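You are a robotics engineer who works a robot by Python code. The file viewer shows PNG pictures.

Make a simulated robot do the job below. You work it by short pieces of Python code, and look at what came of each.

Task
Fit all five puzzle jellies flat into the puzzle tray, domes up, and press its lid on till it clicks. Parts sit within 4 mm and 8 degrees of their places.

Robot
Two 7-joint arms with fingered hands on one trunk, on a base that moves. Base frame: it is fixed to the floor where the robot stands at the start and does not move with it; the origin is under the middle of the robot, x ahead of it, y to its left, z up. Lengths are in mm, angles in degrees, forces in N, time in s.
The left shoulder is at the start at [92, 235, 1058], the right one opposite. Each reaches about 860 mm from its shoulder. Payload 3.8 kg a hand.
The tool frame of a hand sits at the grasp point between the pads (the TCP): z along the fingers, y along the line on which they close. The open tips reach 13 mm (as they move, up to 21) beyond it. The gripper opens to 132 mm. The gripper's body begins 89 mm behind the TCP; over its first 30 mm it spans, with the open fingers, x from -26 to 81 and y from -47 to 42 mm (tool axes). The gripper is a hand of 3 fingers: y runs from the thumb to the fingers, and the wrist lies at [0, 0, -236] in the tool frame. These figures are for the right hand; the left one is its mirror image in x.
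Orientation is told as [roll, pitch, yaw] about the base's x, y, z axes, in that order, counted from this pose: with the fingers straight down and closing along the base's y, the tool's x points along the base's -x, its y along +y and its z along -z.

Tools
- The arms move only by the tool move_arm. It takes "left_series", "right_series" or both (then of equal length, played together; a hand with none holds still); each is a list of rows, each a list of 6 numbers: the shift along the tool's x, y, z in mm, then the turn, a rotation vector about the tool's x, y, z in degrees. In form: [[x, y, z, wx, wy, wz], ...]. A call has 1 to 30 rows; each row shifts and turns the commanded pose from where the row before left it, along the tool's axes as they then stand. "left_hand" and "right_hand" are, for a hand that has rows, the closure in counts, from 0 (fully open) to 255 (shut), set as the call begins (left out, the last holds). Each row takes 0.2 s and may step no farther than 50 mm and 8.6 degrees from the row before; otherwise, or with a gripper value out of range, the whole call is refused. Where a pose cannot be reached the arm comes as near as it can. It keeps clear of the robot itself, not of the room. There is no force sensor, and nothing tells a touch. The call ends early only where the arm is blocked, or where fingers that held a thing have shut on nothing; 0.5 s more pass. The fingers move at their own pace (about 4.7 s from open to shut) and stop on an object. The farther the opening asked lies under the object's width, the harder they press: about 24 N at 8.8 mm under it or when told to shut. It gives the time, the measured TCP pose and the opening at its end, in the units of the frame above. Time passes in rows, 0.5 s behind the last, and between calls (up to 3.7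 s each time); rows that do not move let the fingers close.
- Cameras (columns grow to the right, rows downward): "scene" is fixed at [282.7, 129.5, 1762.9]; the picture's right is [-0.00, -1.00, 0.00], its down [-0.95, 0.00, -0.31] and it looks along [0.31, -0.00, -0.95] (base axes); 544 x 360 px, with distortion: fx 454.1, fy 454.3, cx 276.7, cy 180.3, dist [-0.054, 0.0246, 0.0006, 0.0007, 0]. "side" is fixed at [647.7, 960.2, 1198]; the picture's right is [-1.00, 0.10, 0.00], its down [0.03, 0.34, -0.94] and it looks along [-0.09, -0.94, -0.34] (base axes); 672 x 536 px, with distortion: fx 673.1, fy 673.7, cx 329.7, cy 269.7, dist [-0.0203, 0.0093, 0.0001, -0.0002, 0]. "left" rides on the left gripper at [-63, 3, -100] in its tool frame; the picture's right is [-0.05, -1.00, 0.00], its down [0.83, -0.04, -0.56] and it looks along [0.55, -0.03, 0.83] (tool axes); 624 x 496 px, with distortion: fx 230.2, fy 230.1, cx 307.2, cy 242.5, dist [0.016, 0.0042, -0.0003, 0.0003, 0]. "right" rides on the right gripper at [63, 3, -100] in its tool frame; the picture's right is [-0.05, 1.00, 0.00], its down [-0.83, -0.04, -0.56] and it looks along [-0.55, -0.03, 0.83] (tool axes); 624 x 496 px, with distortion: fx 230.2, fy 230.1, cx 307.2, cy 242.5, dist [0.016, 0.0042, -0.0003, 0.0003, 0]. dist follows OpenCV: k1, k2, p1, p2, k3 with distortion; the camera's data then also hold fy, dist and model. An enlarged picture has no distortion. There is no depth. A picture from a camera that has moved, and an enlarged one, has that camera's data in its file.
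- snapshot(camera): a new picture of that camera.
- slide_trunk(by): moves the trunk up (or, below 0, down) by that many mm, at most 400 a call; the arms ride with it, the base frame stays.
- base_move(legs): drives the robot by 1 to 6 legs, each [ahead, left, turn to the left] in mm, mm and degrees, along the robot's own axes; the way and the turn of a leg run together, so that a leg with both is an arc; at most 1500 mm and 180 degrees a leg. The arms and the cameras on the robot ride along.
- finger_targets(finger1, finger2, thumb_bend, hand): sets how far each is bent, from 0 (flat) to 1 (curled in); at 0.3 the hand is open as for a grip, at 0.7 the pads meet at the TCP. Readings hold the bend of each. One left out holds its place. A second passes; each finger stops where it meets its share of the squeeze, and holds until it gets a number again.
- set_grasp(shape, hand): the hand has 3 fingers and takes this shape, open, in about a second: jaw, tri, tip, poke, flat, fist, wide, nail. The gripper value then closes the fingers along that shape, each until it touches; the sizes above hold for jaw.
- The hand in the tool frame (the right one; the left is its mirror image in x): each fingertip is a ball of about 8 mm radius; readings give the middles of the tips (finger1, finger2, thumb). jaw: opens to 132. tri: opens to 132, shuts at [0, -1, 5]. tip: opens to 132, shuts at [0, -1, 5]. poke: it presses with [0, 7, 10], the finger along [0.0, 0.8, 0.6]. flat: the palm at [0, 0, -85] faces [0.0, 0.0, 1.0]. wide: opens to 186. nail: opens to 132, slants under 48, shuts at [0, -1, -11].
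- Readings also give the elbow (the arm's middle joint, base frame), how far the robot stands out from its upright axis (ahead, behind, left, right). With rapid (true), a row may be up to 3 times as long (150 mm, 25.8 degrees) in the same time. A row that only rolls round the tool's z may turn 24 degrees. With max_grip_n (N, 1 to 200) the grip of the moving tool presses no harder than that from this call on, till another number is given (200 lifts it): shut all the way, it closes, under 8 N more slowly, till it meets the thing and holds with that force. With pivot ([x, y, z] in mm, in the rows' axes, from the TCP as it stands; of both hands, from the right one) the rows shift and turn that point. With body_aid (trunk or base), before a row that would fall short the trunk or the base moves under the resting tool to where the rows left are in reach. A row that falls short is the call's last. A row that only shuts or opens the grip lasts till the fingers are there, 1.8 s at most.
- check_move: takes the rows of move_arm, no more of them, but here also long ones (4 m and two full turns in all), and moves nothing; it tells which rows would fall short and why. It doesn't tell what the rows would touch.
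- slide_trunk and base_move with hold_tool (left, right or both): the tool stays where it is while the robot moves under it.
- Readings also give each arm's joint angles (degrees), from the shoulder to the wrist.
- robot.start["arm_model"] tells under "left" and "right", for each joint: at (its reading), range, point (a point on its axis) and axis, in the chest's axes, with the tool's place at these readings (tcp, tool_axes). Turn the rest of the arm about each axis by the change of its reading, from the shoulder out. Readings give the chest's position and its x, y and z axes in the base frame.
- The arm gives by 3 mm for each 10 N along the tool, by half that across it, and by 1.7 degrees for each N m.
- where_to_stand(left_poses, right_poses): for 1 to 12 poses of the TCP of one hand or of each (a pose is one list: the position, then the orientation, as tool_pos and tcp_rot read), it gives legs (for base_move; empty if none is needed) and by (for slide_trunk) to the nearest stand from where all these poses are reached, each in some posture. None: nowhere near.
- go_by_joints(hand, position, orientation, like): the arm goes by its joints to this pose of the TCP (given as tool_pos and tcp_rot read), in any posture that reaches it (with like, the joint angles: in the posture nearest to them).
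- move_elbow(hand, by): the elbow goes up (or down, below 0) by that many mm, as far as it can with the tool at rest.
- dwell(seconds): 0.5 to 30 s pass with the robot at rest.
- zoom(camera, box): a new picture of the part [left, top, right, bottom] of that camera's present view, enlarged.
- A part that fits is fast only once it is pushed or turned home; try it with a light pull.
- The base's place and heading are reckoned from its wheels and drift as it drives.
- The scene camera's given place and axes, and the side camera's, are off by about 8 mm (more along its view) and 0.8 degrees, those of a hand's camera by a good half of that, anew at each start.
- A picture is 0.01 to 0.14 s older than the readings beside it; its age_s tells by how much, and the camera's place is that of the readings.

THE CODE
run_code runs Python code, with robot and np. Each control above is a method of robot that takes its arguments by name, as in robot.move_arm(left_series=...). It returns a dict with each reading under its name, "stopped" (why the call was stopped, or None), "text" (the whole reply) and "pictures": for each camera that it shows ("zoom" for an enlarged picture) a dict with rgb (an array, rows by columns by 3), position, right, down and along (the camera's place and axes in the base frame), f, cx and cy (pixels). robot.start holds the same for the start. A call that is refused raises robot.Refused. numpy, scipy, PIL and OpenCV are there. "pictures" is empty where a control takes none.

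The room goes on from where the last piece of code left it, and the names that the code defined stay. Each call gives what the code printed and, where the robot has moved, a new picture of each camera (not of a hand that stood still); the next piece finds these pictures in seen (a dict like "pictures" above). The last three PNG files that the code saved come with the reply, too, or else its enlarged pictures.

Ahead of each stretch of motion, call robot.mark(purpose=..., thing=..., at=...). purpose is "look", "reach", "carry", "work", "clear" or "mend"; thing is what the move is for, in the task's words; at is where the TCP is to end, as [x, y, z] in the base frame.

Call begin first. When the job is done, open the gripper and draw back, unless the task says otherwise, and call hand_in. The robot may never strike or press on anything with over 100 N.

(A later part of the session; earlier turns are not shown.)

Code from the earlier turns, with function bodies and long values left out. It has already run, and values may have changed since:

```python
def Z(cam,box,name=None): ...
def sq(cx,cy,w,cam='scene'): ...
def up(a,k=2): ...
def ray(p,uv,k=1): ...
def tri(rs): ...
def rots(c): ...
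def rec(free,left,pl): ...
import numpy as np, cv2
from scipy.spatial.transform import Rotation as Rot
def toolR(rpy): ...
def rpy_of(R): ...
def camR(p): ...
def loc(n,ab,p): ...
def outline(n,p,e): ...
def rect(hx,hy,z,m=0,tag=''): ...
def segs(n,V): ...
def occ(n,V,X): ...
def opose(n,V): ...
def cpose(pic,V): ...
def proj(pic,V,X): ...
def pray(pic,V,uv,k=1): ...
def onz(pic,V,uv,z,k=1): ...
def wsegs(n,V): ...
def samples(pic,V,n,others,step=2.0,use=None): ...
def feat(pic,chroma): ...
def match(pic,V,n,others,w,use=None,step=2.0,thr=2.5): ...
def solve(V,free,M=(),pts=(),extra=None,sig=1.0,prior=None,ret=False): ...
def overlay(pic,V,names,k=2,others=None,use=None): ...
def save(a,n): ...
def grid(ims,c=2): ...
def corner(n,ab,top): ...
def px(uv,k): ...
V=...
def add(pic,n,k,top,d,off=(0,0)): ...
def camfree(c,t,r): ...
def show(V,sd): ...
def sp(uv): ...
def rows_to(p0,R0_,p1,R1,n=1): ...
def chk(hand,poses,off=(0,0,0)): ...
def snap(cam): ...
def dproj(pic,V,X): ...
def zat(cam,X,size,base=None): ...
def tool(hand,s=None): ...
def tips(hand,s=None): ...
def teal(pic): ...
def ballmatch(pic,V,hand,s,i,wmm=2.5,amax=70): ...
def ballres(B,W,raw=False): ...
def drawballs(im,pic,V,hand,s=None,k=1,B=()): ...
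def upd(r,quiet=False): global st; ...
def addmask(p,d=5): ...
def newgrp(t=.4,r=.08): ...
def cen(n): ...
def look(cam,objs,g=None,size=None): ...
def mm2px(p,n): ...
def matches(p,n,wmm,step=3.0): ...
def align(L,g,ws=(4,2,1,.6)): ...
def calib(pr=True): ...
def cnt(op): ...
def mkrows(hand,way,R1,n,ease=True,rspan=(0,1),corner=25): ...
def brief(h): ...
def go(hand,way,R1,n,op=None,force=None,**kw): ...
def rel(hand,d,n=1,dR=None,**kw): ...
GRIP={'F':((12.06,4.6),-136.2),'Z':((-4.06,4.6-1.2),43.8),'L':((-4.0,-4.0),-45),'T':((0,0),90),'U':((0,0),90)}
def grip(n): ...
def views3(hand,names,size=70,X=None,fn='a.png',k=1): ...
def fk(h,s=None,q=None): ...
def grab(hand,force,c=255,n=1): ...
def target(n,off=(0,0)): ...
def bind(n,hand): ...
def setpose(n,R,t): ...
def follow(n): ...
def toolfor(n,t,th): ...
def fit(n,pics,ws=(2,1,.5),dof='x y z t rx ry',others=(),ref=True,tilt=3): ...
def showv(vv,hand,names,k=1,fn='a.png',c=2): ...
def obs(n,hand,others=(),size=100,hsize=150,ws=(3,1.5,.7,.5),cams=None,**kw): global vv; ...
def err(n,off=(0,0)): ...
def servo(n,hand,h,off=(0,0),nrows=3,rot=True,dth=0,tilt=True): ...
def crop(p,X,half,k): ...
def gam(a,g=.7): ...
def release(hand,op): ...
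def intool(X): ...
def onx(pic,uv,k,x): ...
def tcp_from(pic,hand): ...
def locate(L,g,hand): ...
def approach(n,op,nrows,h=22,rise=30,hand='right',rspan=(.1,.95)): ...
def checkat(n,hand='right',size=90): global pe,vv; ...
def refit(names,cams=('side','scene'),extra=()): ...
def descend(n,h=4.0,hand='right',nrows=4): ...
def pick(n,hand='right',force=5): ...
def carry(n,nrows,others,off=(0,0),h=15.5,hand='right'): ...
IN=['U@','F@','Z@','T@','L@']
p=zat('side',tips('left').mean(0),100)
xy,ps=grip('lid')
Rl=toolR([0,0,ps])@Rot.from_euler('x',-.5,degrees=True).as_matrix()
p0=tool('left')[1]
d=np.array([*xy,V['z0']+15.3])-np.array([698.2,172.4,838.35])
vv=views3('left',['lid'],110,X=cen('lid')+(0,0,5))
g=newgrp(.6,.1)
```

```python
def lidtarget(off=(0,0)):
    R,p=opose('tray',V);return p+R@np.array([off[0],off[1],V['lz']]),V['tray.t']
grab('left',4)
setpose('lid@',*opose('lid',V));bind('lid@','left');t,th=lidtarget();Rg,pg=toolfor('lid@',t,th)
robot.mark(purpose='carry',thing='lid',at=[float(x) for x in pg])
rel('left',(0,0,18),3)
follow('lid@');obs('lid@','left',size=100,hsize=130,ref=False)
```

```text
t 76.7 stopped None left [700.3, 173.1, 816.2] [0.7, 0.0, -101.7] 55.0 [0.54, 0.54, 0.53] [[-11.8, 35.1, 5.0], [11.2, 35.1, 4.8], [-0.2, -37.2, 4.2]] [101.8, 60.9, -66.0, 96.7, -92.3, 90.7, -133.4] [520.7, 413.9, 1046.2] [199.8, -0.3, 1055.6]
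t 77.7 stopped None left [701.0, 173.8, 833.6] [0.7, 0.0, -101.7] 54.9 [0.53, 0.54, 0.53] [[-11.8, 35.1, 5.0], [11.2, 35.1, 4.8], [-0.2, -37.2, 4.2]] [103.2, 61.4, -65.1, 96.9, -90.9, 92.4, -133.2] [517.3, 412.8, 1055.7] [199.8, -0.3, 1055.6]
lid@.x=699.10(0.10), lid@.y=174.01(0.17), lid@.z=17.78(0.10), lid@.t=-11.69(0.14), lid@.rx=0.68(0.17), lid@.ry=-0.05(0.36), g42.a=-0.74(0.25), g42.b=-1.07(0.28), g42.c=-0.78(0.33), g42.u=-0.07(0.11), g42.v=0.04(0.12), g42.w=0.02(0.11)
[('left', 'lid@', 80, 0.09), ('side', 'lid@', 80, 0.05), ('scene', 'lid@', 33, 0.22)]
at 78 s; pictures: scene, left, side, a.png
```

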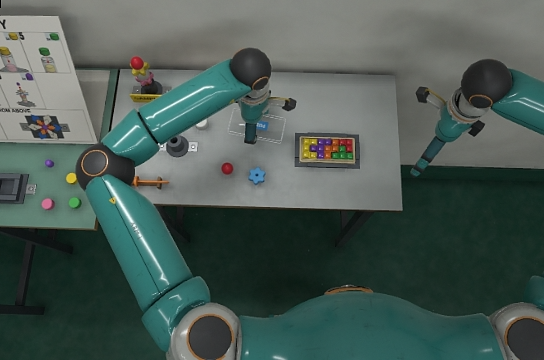

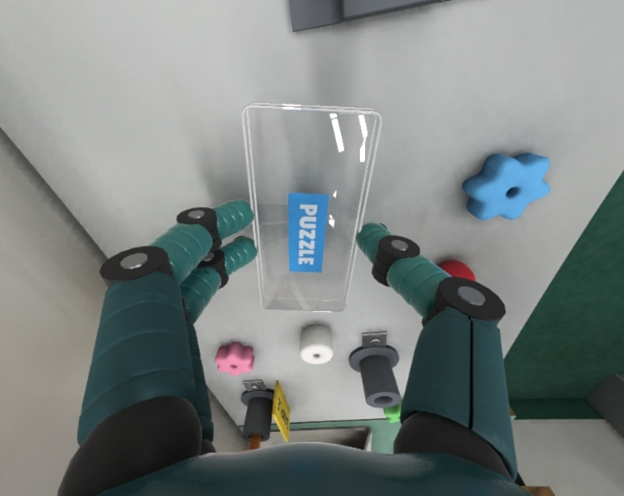

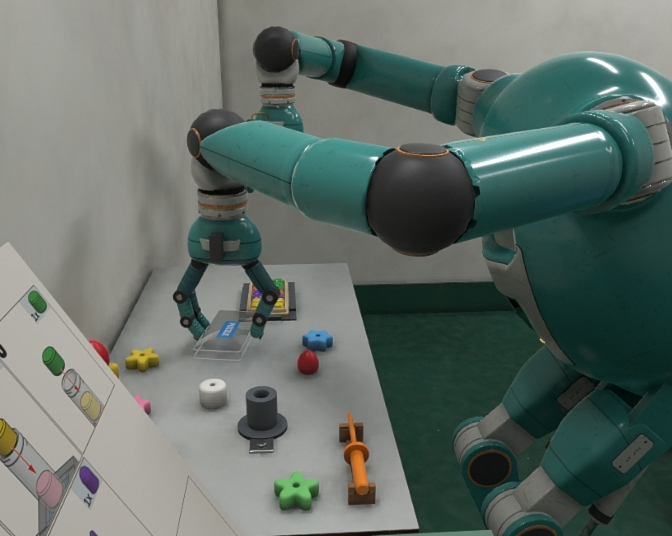

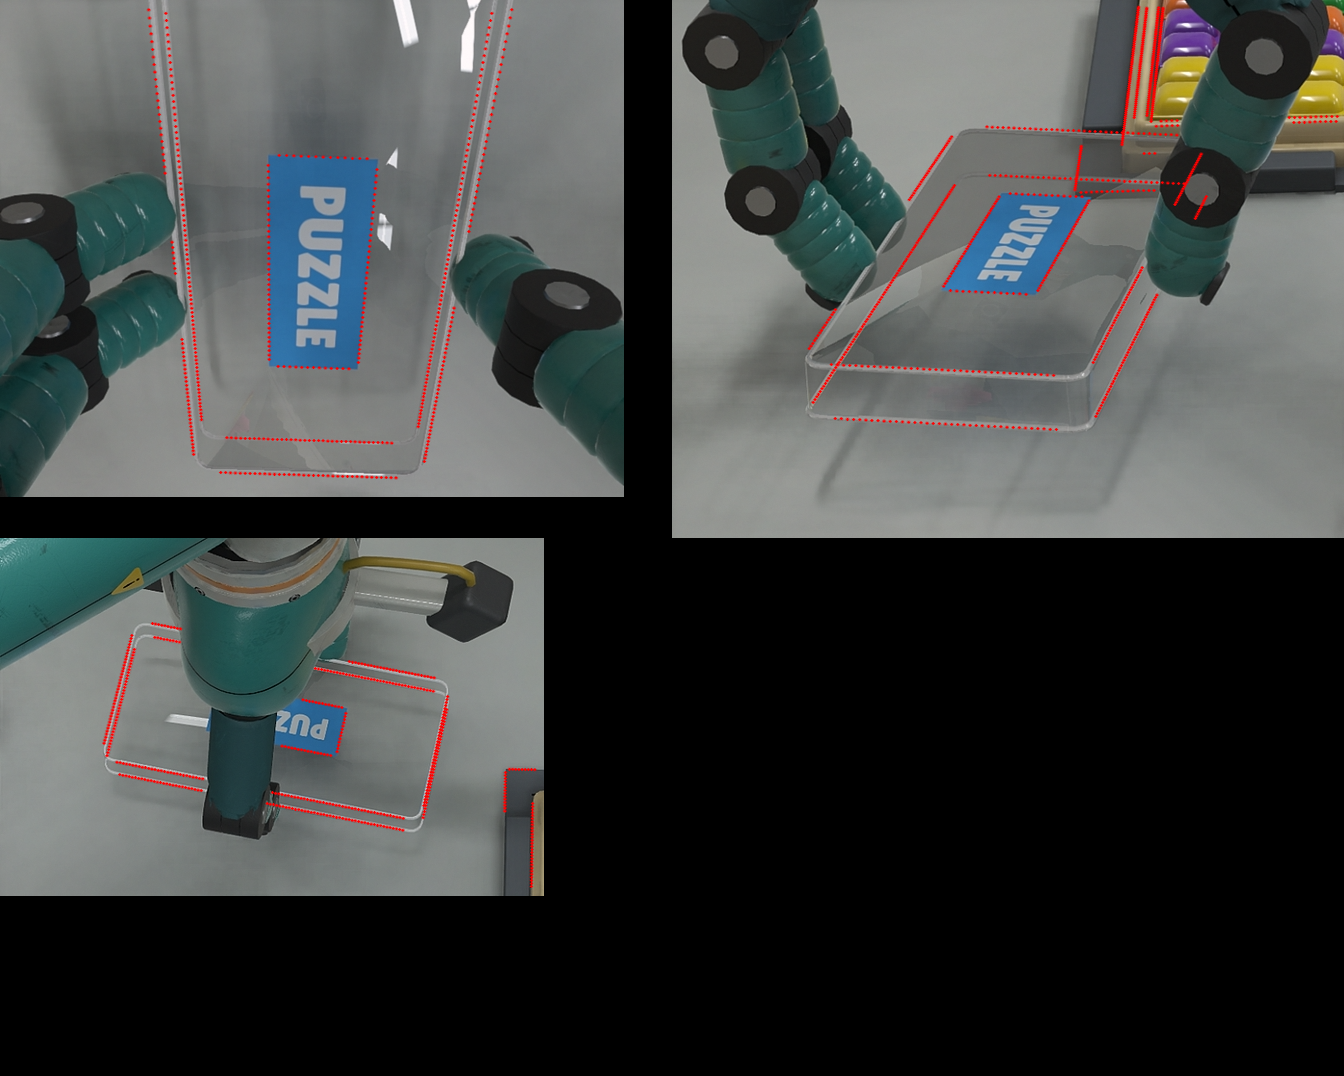

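```python
V['lid@.rx']=V['lid@.ry']=0;fit('lid@',vv,ws=(1,.5),ref=False,tilt=.12)
bind('lid@','left');t,th=lidtarget();Rg,pg=toolfor('lid@',t,th);print(pg,rpy_of(Rg))
p0=tool('left')[1];way=[p0+(-3,-8,17),pg+(0,0,30),pg+(0,0,12)]
print(robot.check_move(left_series=mkrows('left',way,Rg,10,corner=16)+[[0,0,25,0,0,0]])['text'])
go('left',way,Rg,10,corner=16)
def lerr():
    t,th=lidtarget();R,p=opose('lid@',V);Rt=opose('tray',V)[0];print('lid error in tray frame',Rt.T@(p-t),'yaw',round(V['lid@.t']-th,2),'tilt',round(V['lid@.rx'],2),round(V['lid@.ry'],2))
follow('lid@');obs('lid@','left',size=100,hsize=190,tilt=.3);lerr()
```

```text
lid@.x=699.07(0.08), lid@.y=173.87(0.17), lid@.z=17.80(0.13), lid@.t=-11.87(0.14), lid@.rx=0.20(0.10), lid@.ry=-0.04(0.11), g42.a=-0.79(0.26), g42.b=-0.91(0.28), g42.c=-0.96(0.34), g42.u=-0.10(0.11), g42.v=0.05(0.12), g42.w=-0.03(0.11)
[('left', 'lid@', 80, 0.21), ('side', 'lid@', 80, 0.21), ('scene', 'lid@', 33, 0.09)]
[649.67  15.45 822.8 ] [  0.7   -0.2  -91.53]
every row is in reach
left fingertips at the last pose, as now bent (base frame): [[684.0, 3.0, 806.0], [685.0, 27.0, 806.0], [612.0, 16.0, 806.0]]
t 80.1 stopped None left [649.0, 16.3, 834.6] [0.8, -0.3, -91.7] 54.9 [0.53, 0.54, 0.53] [[-11.8, 35.1, 5.0], [11.2, 35.1, 4.8], [-0.2, -37.2, 4.2]] [109.4, 41.0, -67.3, 97.2, -93.1, 94.6, -102.2] [563.9, 302.5, 1047.7] [199.8, -0.3, 1055.6]
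lid@.x=647.35(0.07), lid@.y=16.42(0.12), lid@.z=19.36(0.09), lid@.t=-1.69(0.14), lid@.rx=0.25(0.16), lid@.ry=-0.10(0.28), g43.a=-1.61(0.22), g43.b=1.84(0.26), g43.c=-1.15(0.22), g43.u=0.08(0.09), g43.v=0.09(0.09), g43.w=0.06(0.06)
[('left', 'lid@', 80, 0.18), ('left', 'hold', 55, 0.25), ('left', 'tray', 109, 0.83), ('side', 'lid@', 80, 0.04), ('scene', 'lid@', 32, 0.09)]
lid error in tray frame [-0.45  1.29 12.36] yaw 0.01 tilt 0.25 -0.1
at 80 s; pictures: scene, left, side, a.png
```

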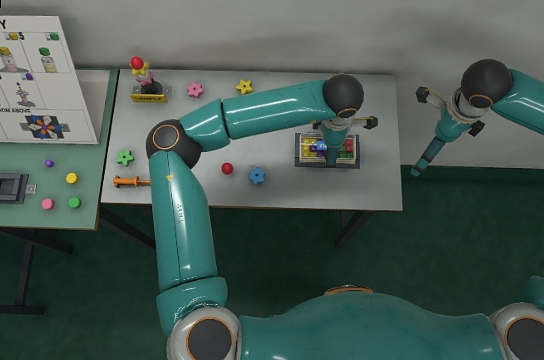

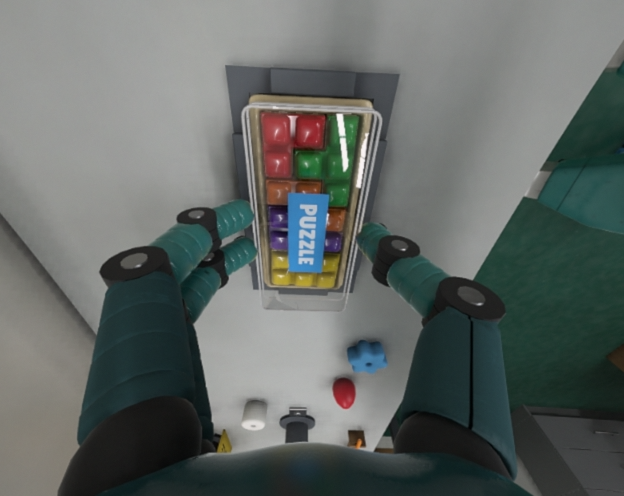

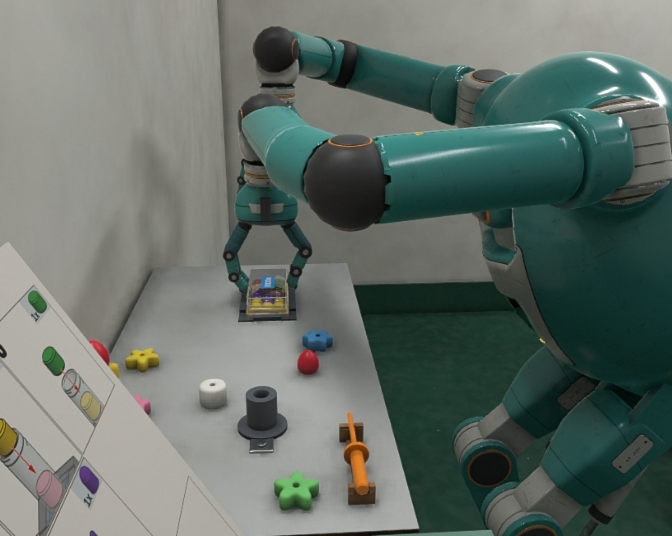

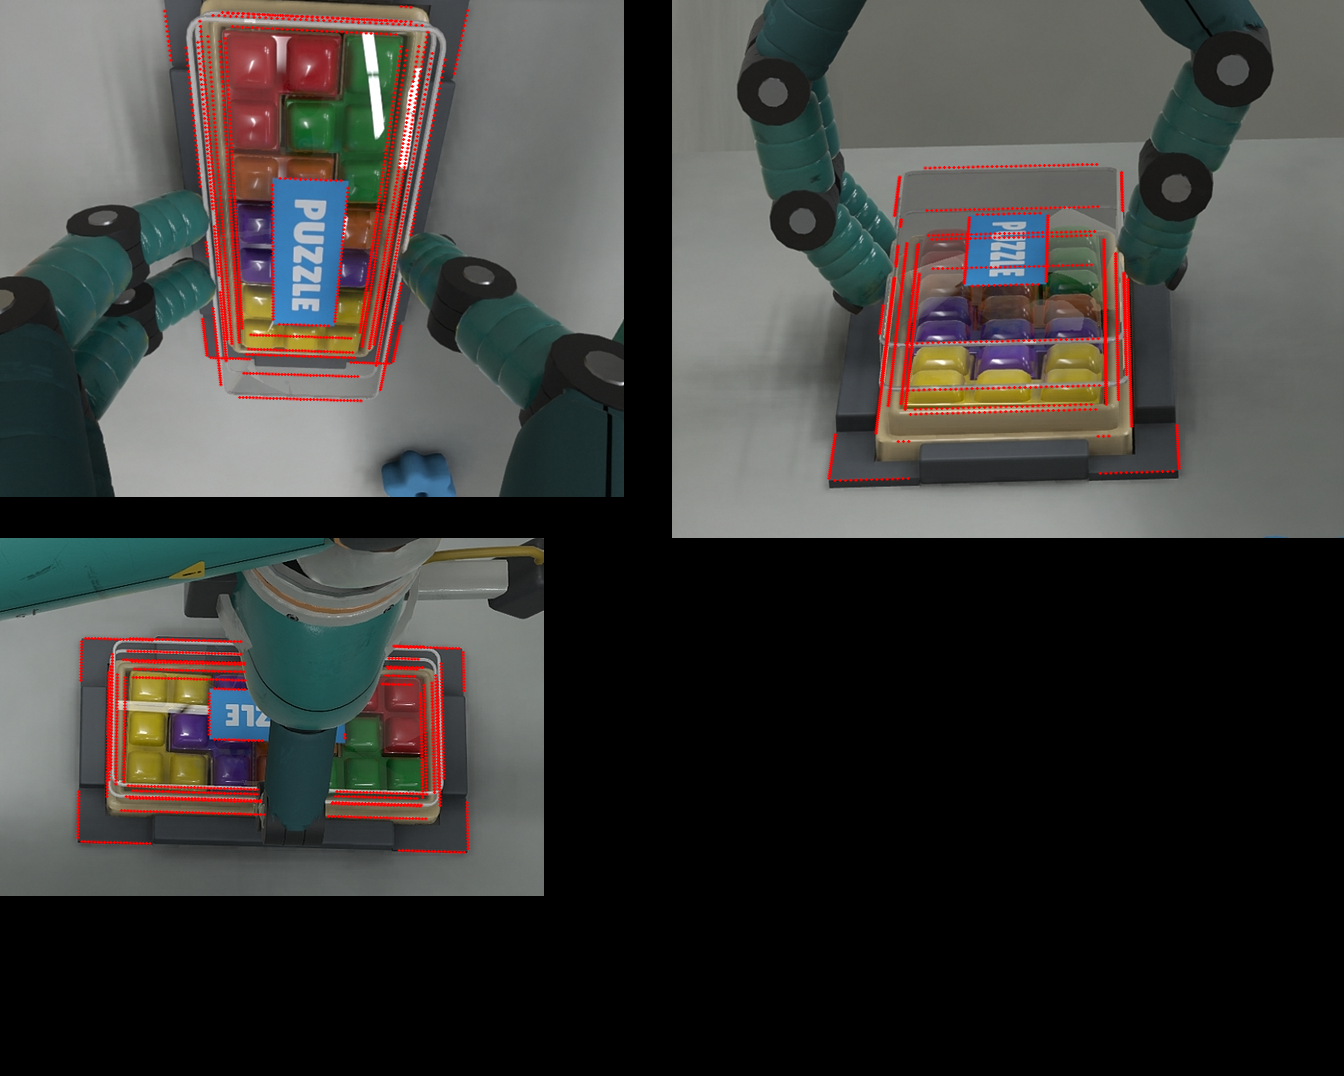

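```python
servo('lid@','left',7.2,rot=False,nrows=2)
obs('lid@','left',size=100,hsize=210,tilt=.3,ws=(2,1,.5));lerr()
```

```text
shift [ 0.41 -1.3  -5.16]
t 80.9 stopped None left [649.7, 13.9, 830.0] [0.8, -0.3, -91.8] 54.9 [0.53, 0.54, 0.53] [[-11.8, 35.1, 5.0], [11.2, 35.1, 4.8], [-0.2, -37.2, 4.2]] [109.1, 40.6, -67.6, 96.8, -93.5, 94.2, -102.4] [561.9, 300.2, 1044.7] [199.8, -0.2, 1055.6]
lid@.x=648.21(0.07), lid@.y=14.66(0.11), lid@.z=15.25(0.09), lid@.t=-1.73(0.15), lid@.rx=0.25(0.16), lid@.ry=-0.13(0.28), g44.a=-0.57(0.23), g44.b=0.19(0.22), g44.c=0.25(0.21), g44.u=0.05(0.09), g44.v=-0.07(0.09), g44.w=-0.03(0.07)
[('left', 'lid@', 80, 0.17), ('left', 'hold', 61, 0.35), ('left', 'tray', 121, 0.97), ('side', 'lid@', 80, 0.15), ('scene', 'lid@', 32, 0.25)]
lid error in tray frame [ 0.47 -0.44  8.25] yaw -0.02 tilt 0.25 -0.13
at 81 s; pictures: scene, left, side, a.png
```

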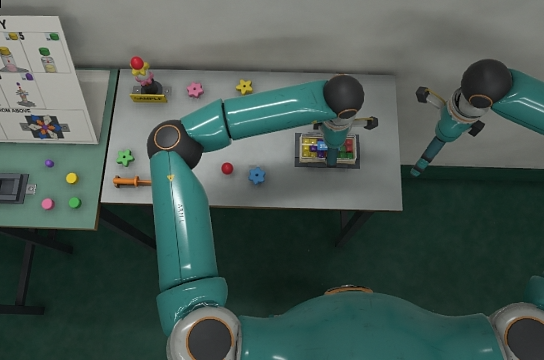

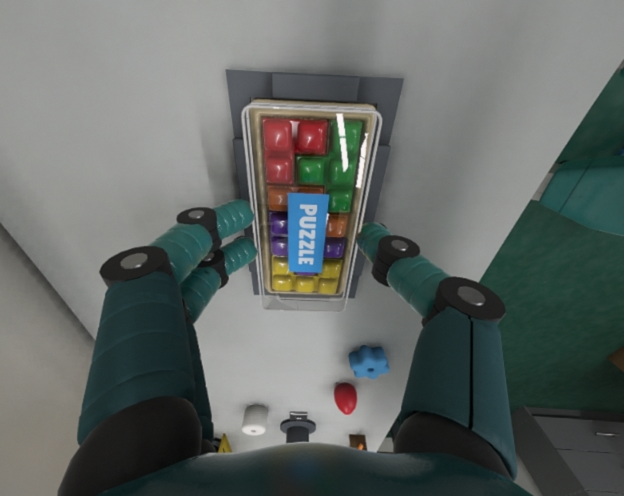

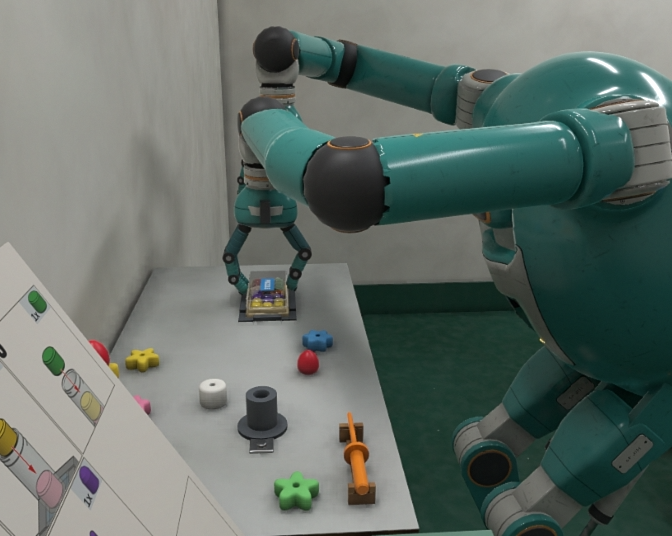

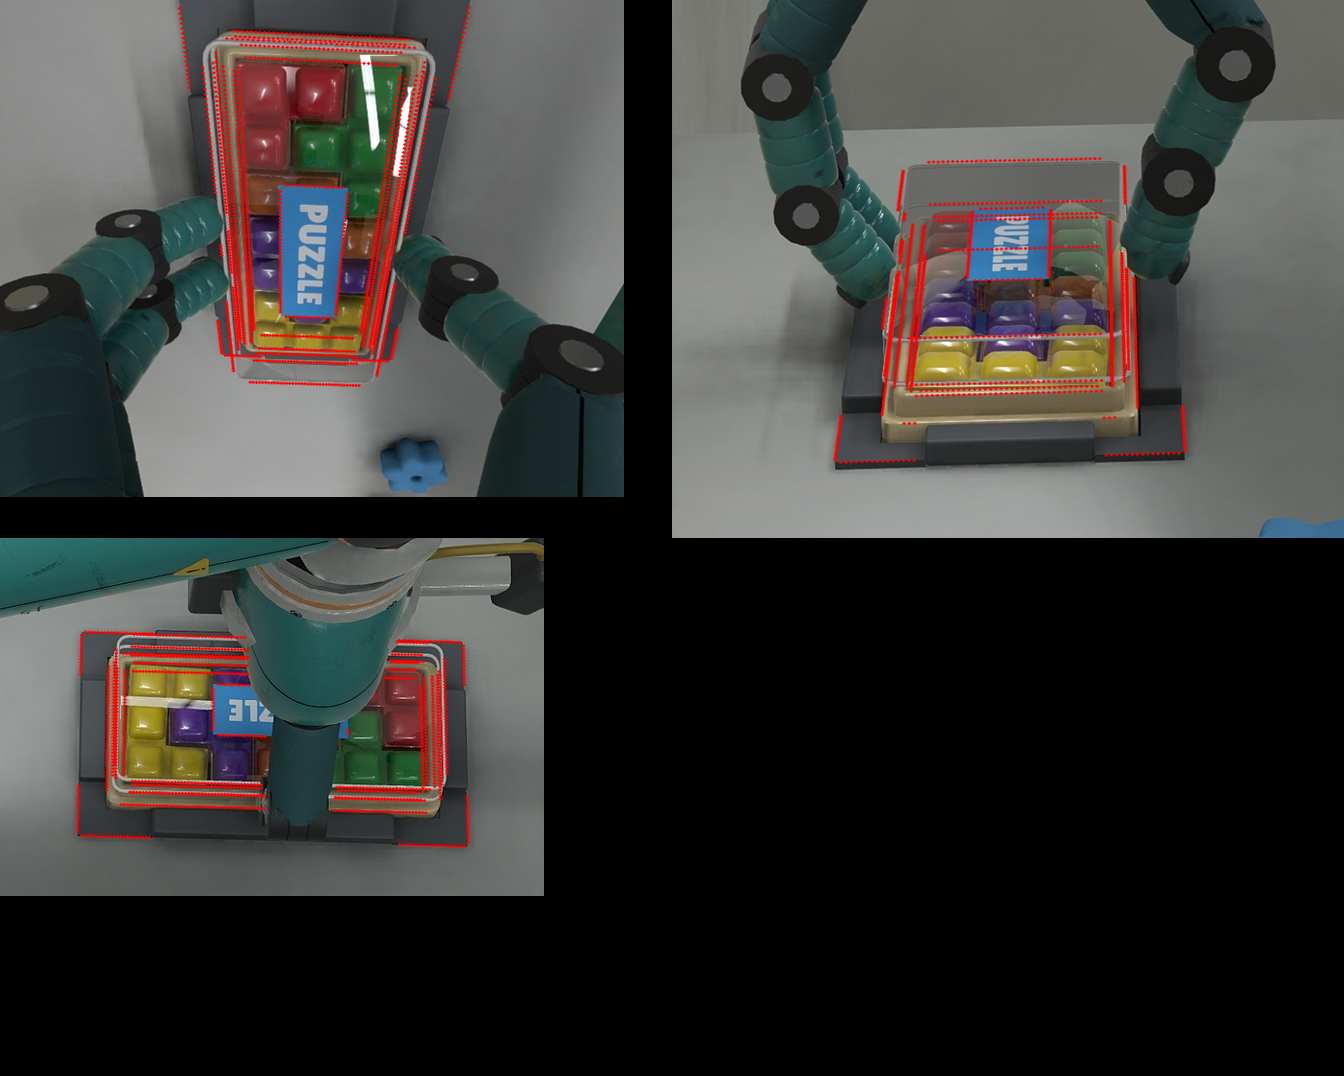

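```python
p0=tool('left')[1];d=np.array([-.55,.3,-5.2])
go('left',[p0+d*(1,1,.3),p0+d],None,3,corner=1)
for k,x in zip('xyz',d): V['lid@.'+k]+=x
obs('lid@','left',size=100,hsize=210,tilt=1,ws=(2,1,.5));lerr()
save(gam(up(vv[1]['rgb'][130:470,140:540],3),.85),'b.png')
```

```text
t 81.9 stopped None left [649.4, 14.4, 824.8] [0.8, -0.3, -91.8] 54.9 [0.53, 0.53, 0.53] [[-11.8, 35.1, 5.0], [11.2, 35.1, 4.8], [-0.2, -37.2, 4.2]] [108.6, 40.5, -67.9, 96.8, -94.0, 93.8, -102.4] [562.9, 300.5, 1039.0] [199.8, -0.3, 1055.6]
lid@.x=648.45(0.13), lid@.y=14.54(0.12), lid@.z=9.81(0.09), lid@.t=-1.74(0.15), lid@.rx=0.33(0.19), lid@.ry=-0.13(0.62), g45.a=-0.78(0.23), g45.b=-0.33(0.21), g45.c=-0.55(0.21), g45.u=0.01(0.09), g45.v=0.06(0.10), g45.w=0.01(0.06)
[('left', 'lid@', 80, 0.21), ('left', 'hold', 61, 0.54), ('left', 'tray', 118, 0.95), ('side', 'lid@', 80, 0.05), ('scene', 'lid@', 32, 0.1)]
lid error in tray frame [ 0.71 -0.56  2.81] yaw -0.04 tilt 0.33 -0.13
at 82 s; pictures: scene, left, side, a.png, b.png
```

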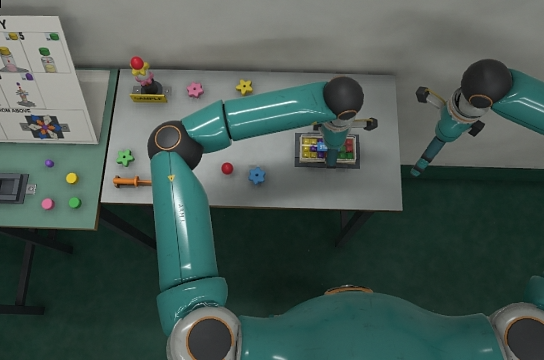

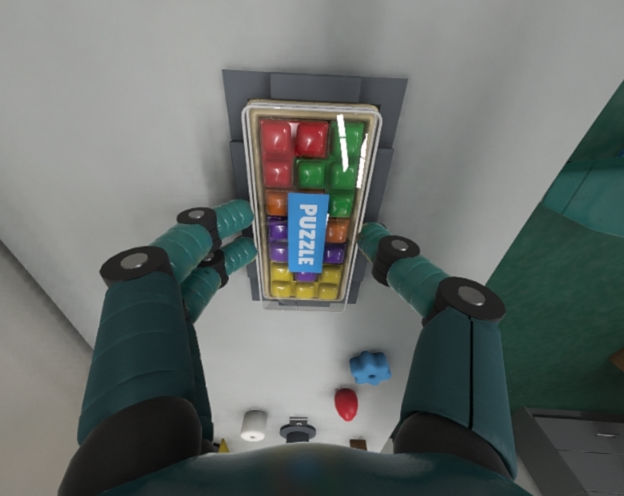

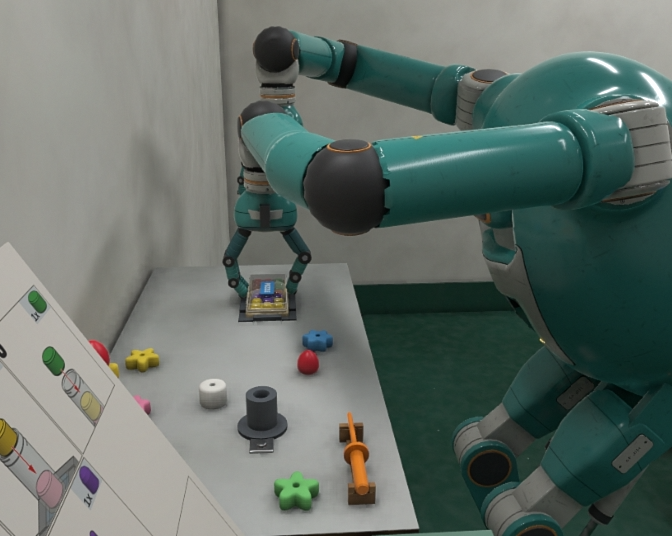

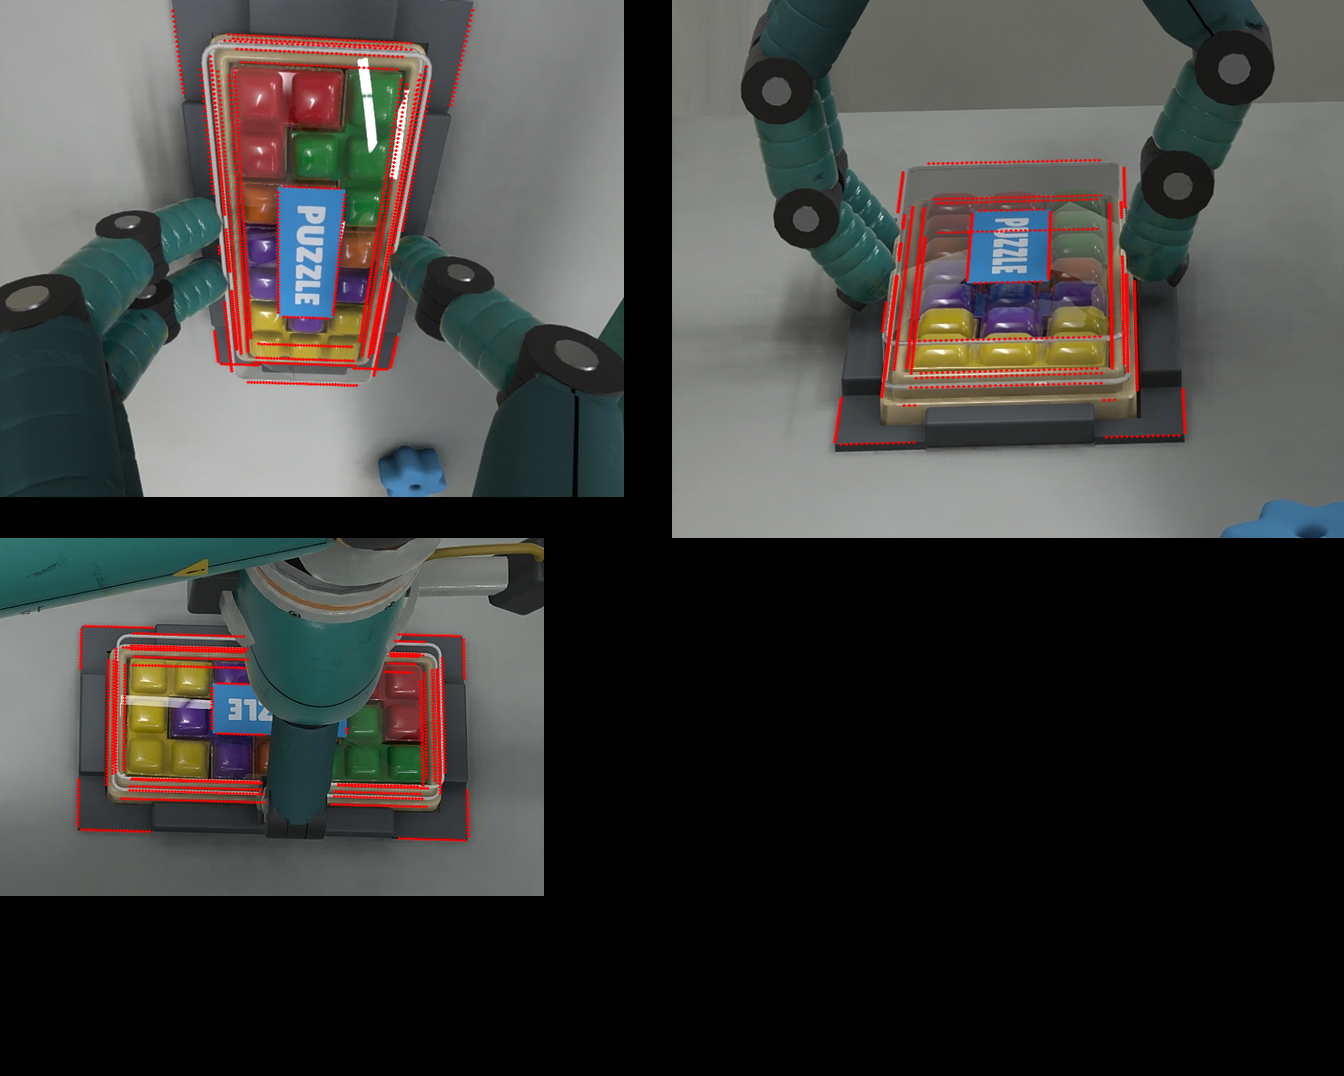

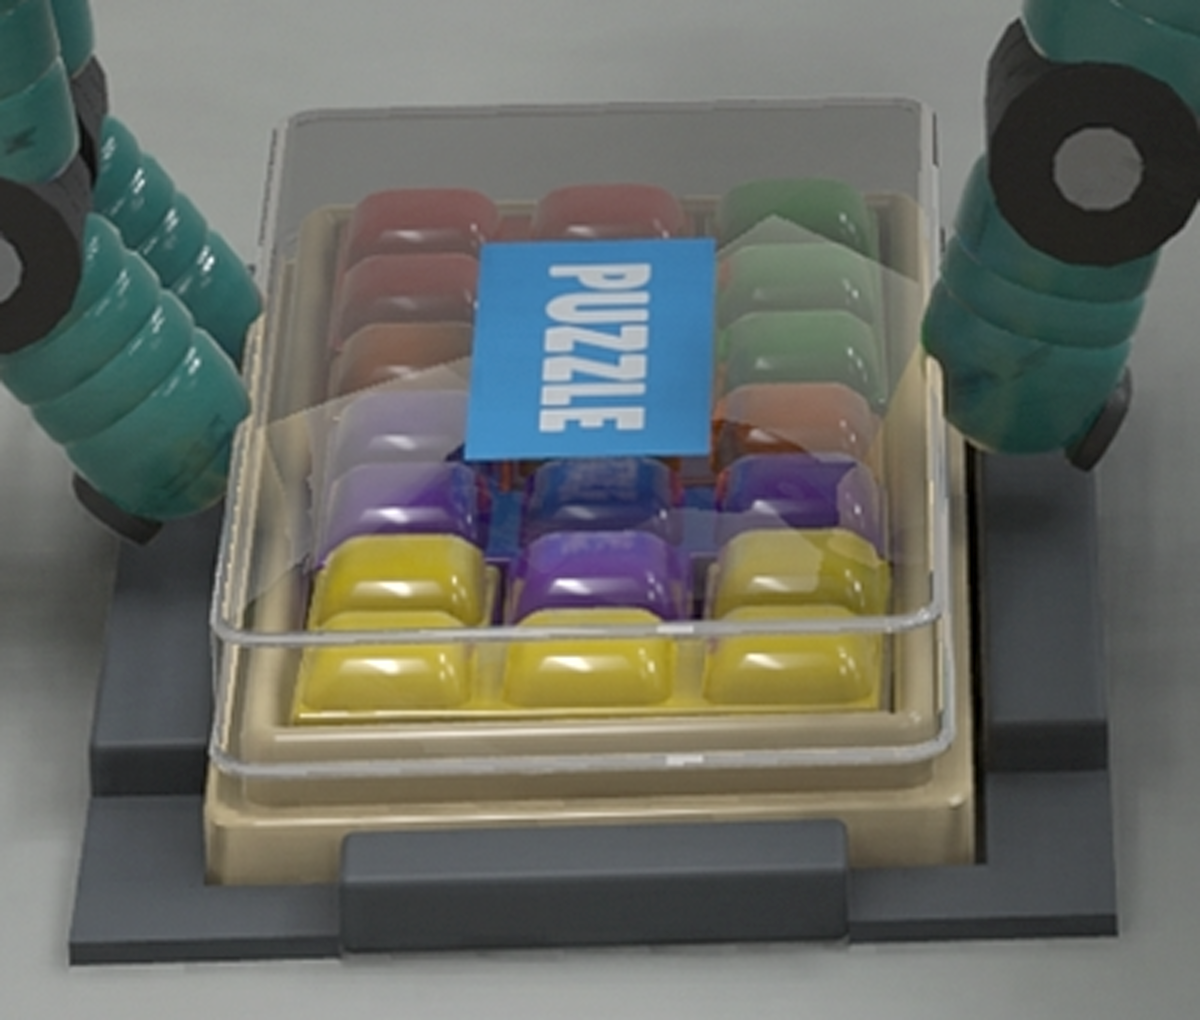

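```python
robot.mark(purpose='work',thing='lid',at=[649,15,821])
d=np.array([-.5,.3,-3.6]);rel('left',d,3,force=12)
V['lid@.z']-=2
obs('lid@','left',size=100,hsize=210,tilt=1,ws=(3,2,1,.5));lerr()
save(gam(up(vv[1]['rgb'][130:470,140:540],3),.85),'a.png')
```

```text
t 82.8 stopped None left [648.7, 14.8, 823.5] [0.8, -0.3, -91.8] 53.6 [0.54, 0.54, 0.53] [[-11.8, 34.2, 5.4], [11.2, 35.1, 4.8], [0.2, -36.5, 4.1]] [108.4, 40.6, -68.0, 96.9, -94.2, 93.6, -102.4] [559.5, 305.2, 1038.2] [199.7, -0.3, 1055.6]
lid@.x=648.29(0.13), lid@.y=14.92(0.12), lid@.z=8.40(0.09), lid@.t=-1.80(0.15), lid@.rx=-0.18(0.19), lid@.ry=-0.07(0.62), g46.a=-1.36(0.23), g46.b=-0.66(0.20), g46.c=-0.63(0.20), g46.u=-0.05(0.09), g46.v=0.07(0.10), g46.w=0.00(0.06)
[('left', 'lid@', 80, 0.17), ('left', 'hold', 62, 0.33), ('left', 'tray', 114, 0.73), ('side', 'lid@', 80, 0.04), ('scene', 'lid@', 31, 0.29)]
lid error in tray frame [ 0.53 -0.18  1.4 ] yaw -0.1 tilt -0.18 -0.07
at 83 s; pictures: scene, side, a.png
```

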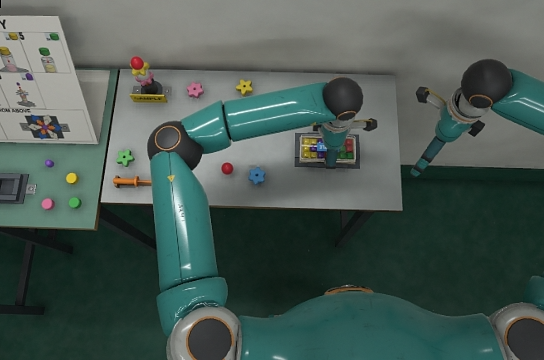

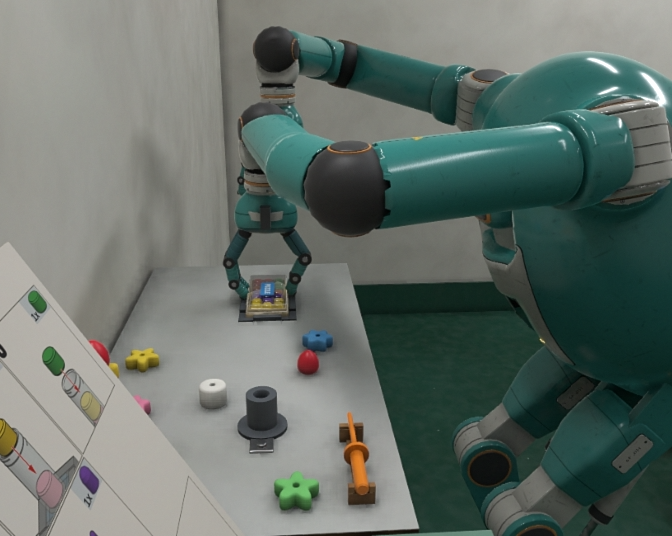

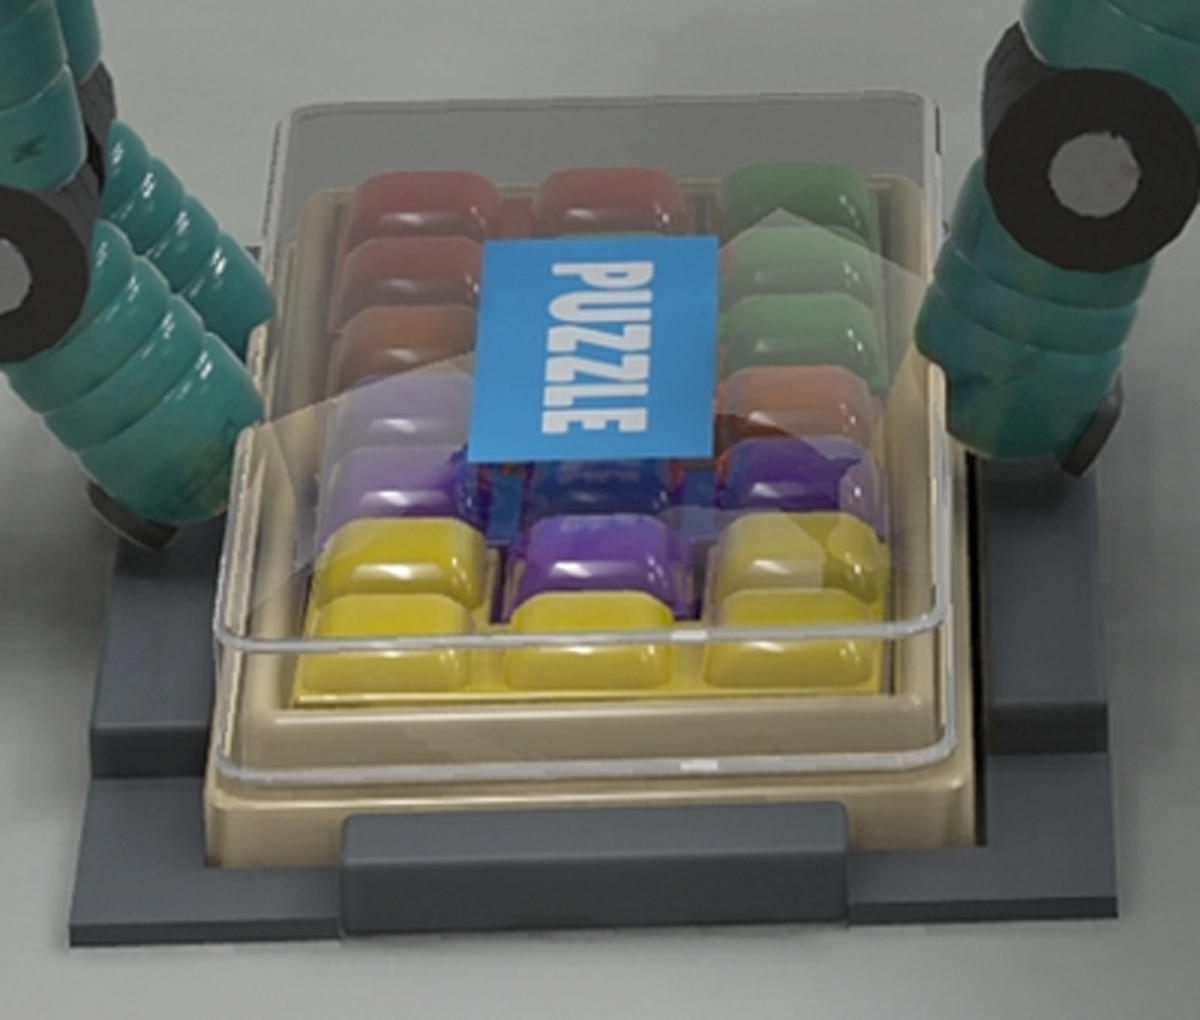

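```python
rel('left',(0,0,-4.5),4,force=24)
obs('lid@','left',size=100,hsize=210,tilt=1,ws=(3,2,1,.5));lerr()
fixed=sq(267,298,112,'side')
def sidepic(): return dict(robot.zoom(camera='side',box=fixed)['pictures']['zoom'],cam='side')
sp1=sidepic();save(gam(up(sp1['rgb'][100:440,140:540],3),.85),'a.png')
```

```text
t 83.8 stopped None left [648.5, 15.1, 823.1] [1.0, -0.5, -91.8] 52.5 [0.54, 0.54, 0.53] [[-11.8, 34.2, 5.4], [12.4, 33.9, 5.1], [0.8, -34.2, 3.0]] [108.2, 40.6, -68.1, 97.0, -94.5, 93.3, -102.4] [562.3, 304.3, 1039.0] [198.7, 0.1, 1057.6]
lid@.x=648.31(0.13), lid@.y=14.54(0.14), lid@.z=7.81(0.09), lid@.t=-1.86(0.15), lid@.rx=-0.07(0.19), lid@.ry=0.04(0.63), g47.a=-0.69(0.23), g47.b=0.22(0.28), g47.c=-0.50(0.19), g47.u=0.04(0.09), g47.v=0.05(0.10), g47.w=0.01(0.06)
[('left', 'lid@', 80, 0.23), ('left', 'hold', 61, 0.24), ('left', 'tray', 113, 0.77), ('side', 'lid@', 80, 0.07), ('scene', 'lid@', 31, 0.26)]
lid error in tray frame [ 0.57 -0.56  0.81] yaw -0.15 tilt -0.07 0.04
at 84 s; pictures: scene, side, a.png
```

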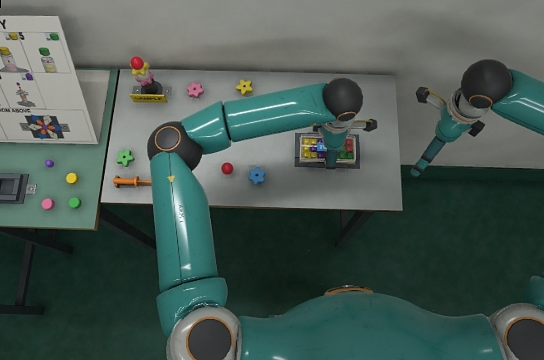

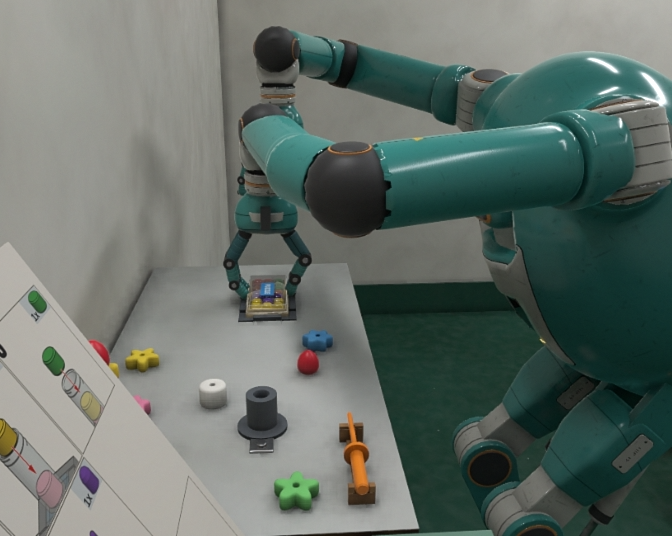

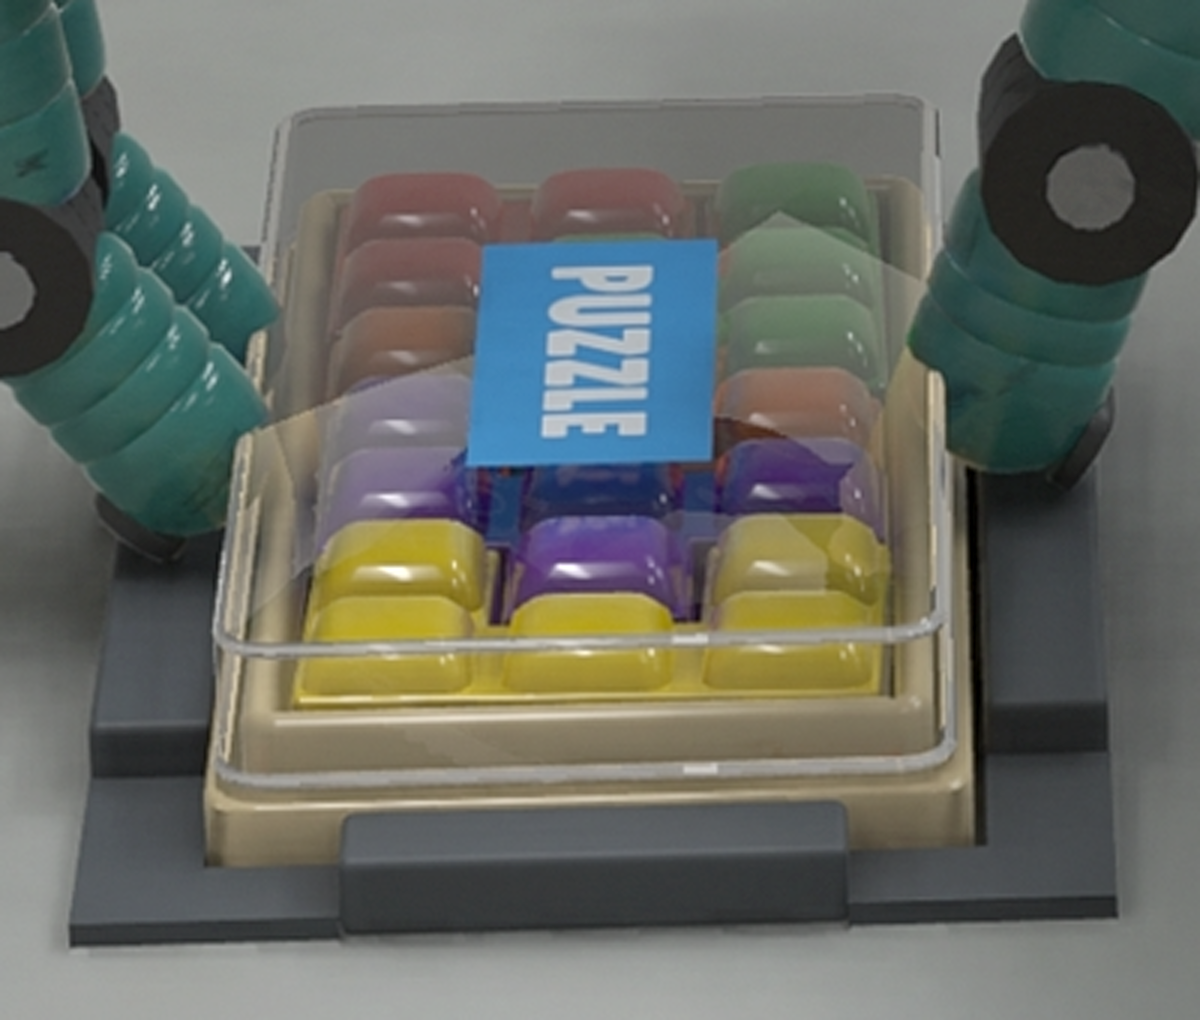

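```python
rel('left',(0,0,-4),3)
obs('lid@','left',size=100,hsize=210,tilt=1,ws=(3,2,1,.5));lerr()
sp2=sidepic();save(grid([gam(up(q['rgb'][230:420,140:540],3),.85) for q in(sp1,sp2)],1),'a.png')
```

```text
t 84.4 stopped None left [649.3, 14.0, 820.5] [1.0, -0.5, -91.8] 52.5 [0.54, 0.54, 0.53] [[-11.8, 34.2, 5.4], [12.4, 33.9, 5.1], [0.8, -34.2, 3.0]] [108.1, 40.5, -68.1, 96.9, -94.6, 93.3, -102.4] [559.0, 302.1, 1039.1] [198.4, 0.3, 1057.6]
lid@.x=648.17(0.13), lid@.y=14.90(0.13), lid@.z=7.21(0.09), lid@.t=-1.80(0.15), lid@.rx=-0.07(0.18), lid@.ry=0.09(0.62), g48.a=-0.90(0.23), g48.b=0.24(0.20), g48.c=-1.11(0.20), g48.u=-0.02(0.09), g48.v=0.02(0.10), g48.w=-0.09(0.06)
[('left', 'lid@', 80, 0.21), ('left', 'hold', 60, 0.43), ('left', 'tray', 110, 0.57), ('side', 'lid@', 80, 0.15), ('scene', 'lid@', 31, 0.23)]
lid error in tray frame [ 0.42 -0.2   0.21] yaw -0.09 tilt -0.07 0.09
at 84 s; pictures: scene, side, a.png
```

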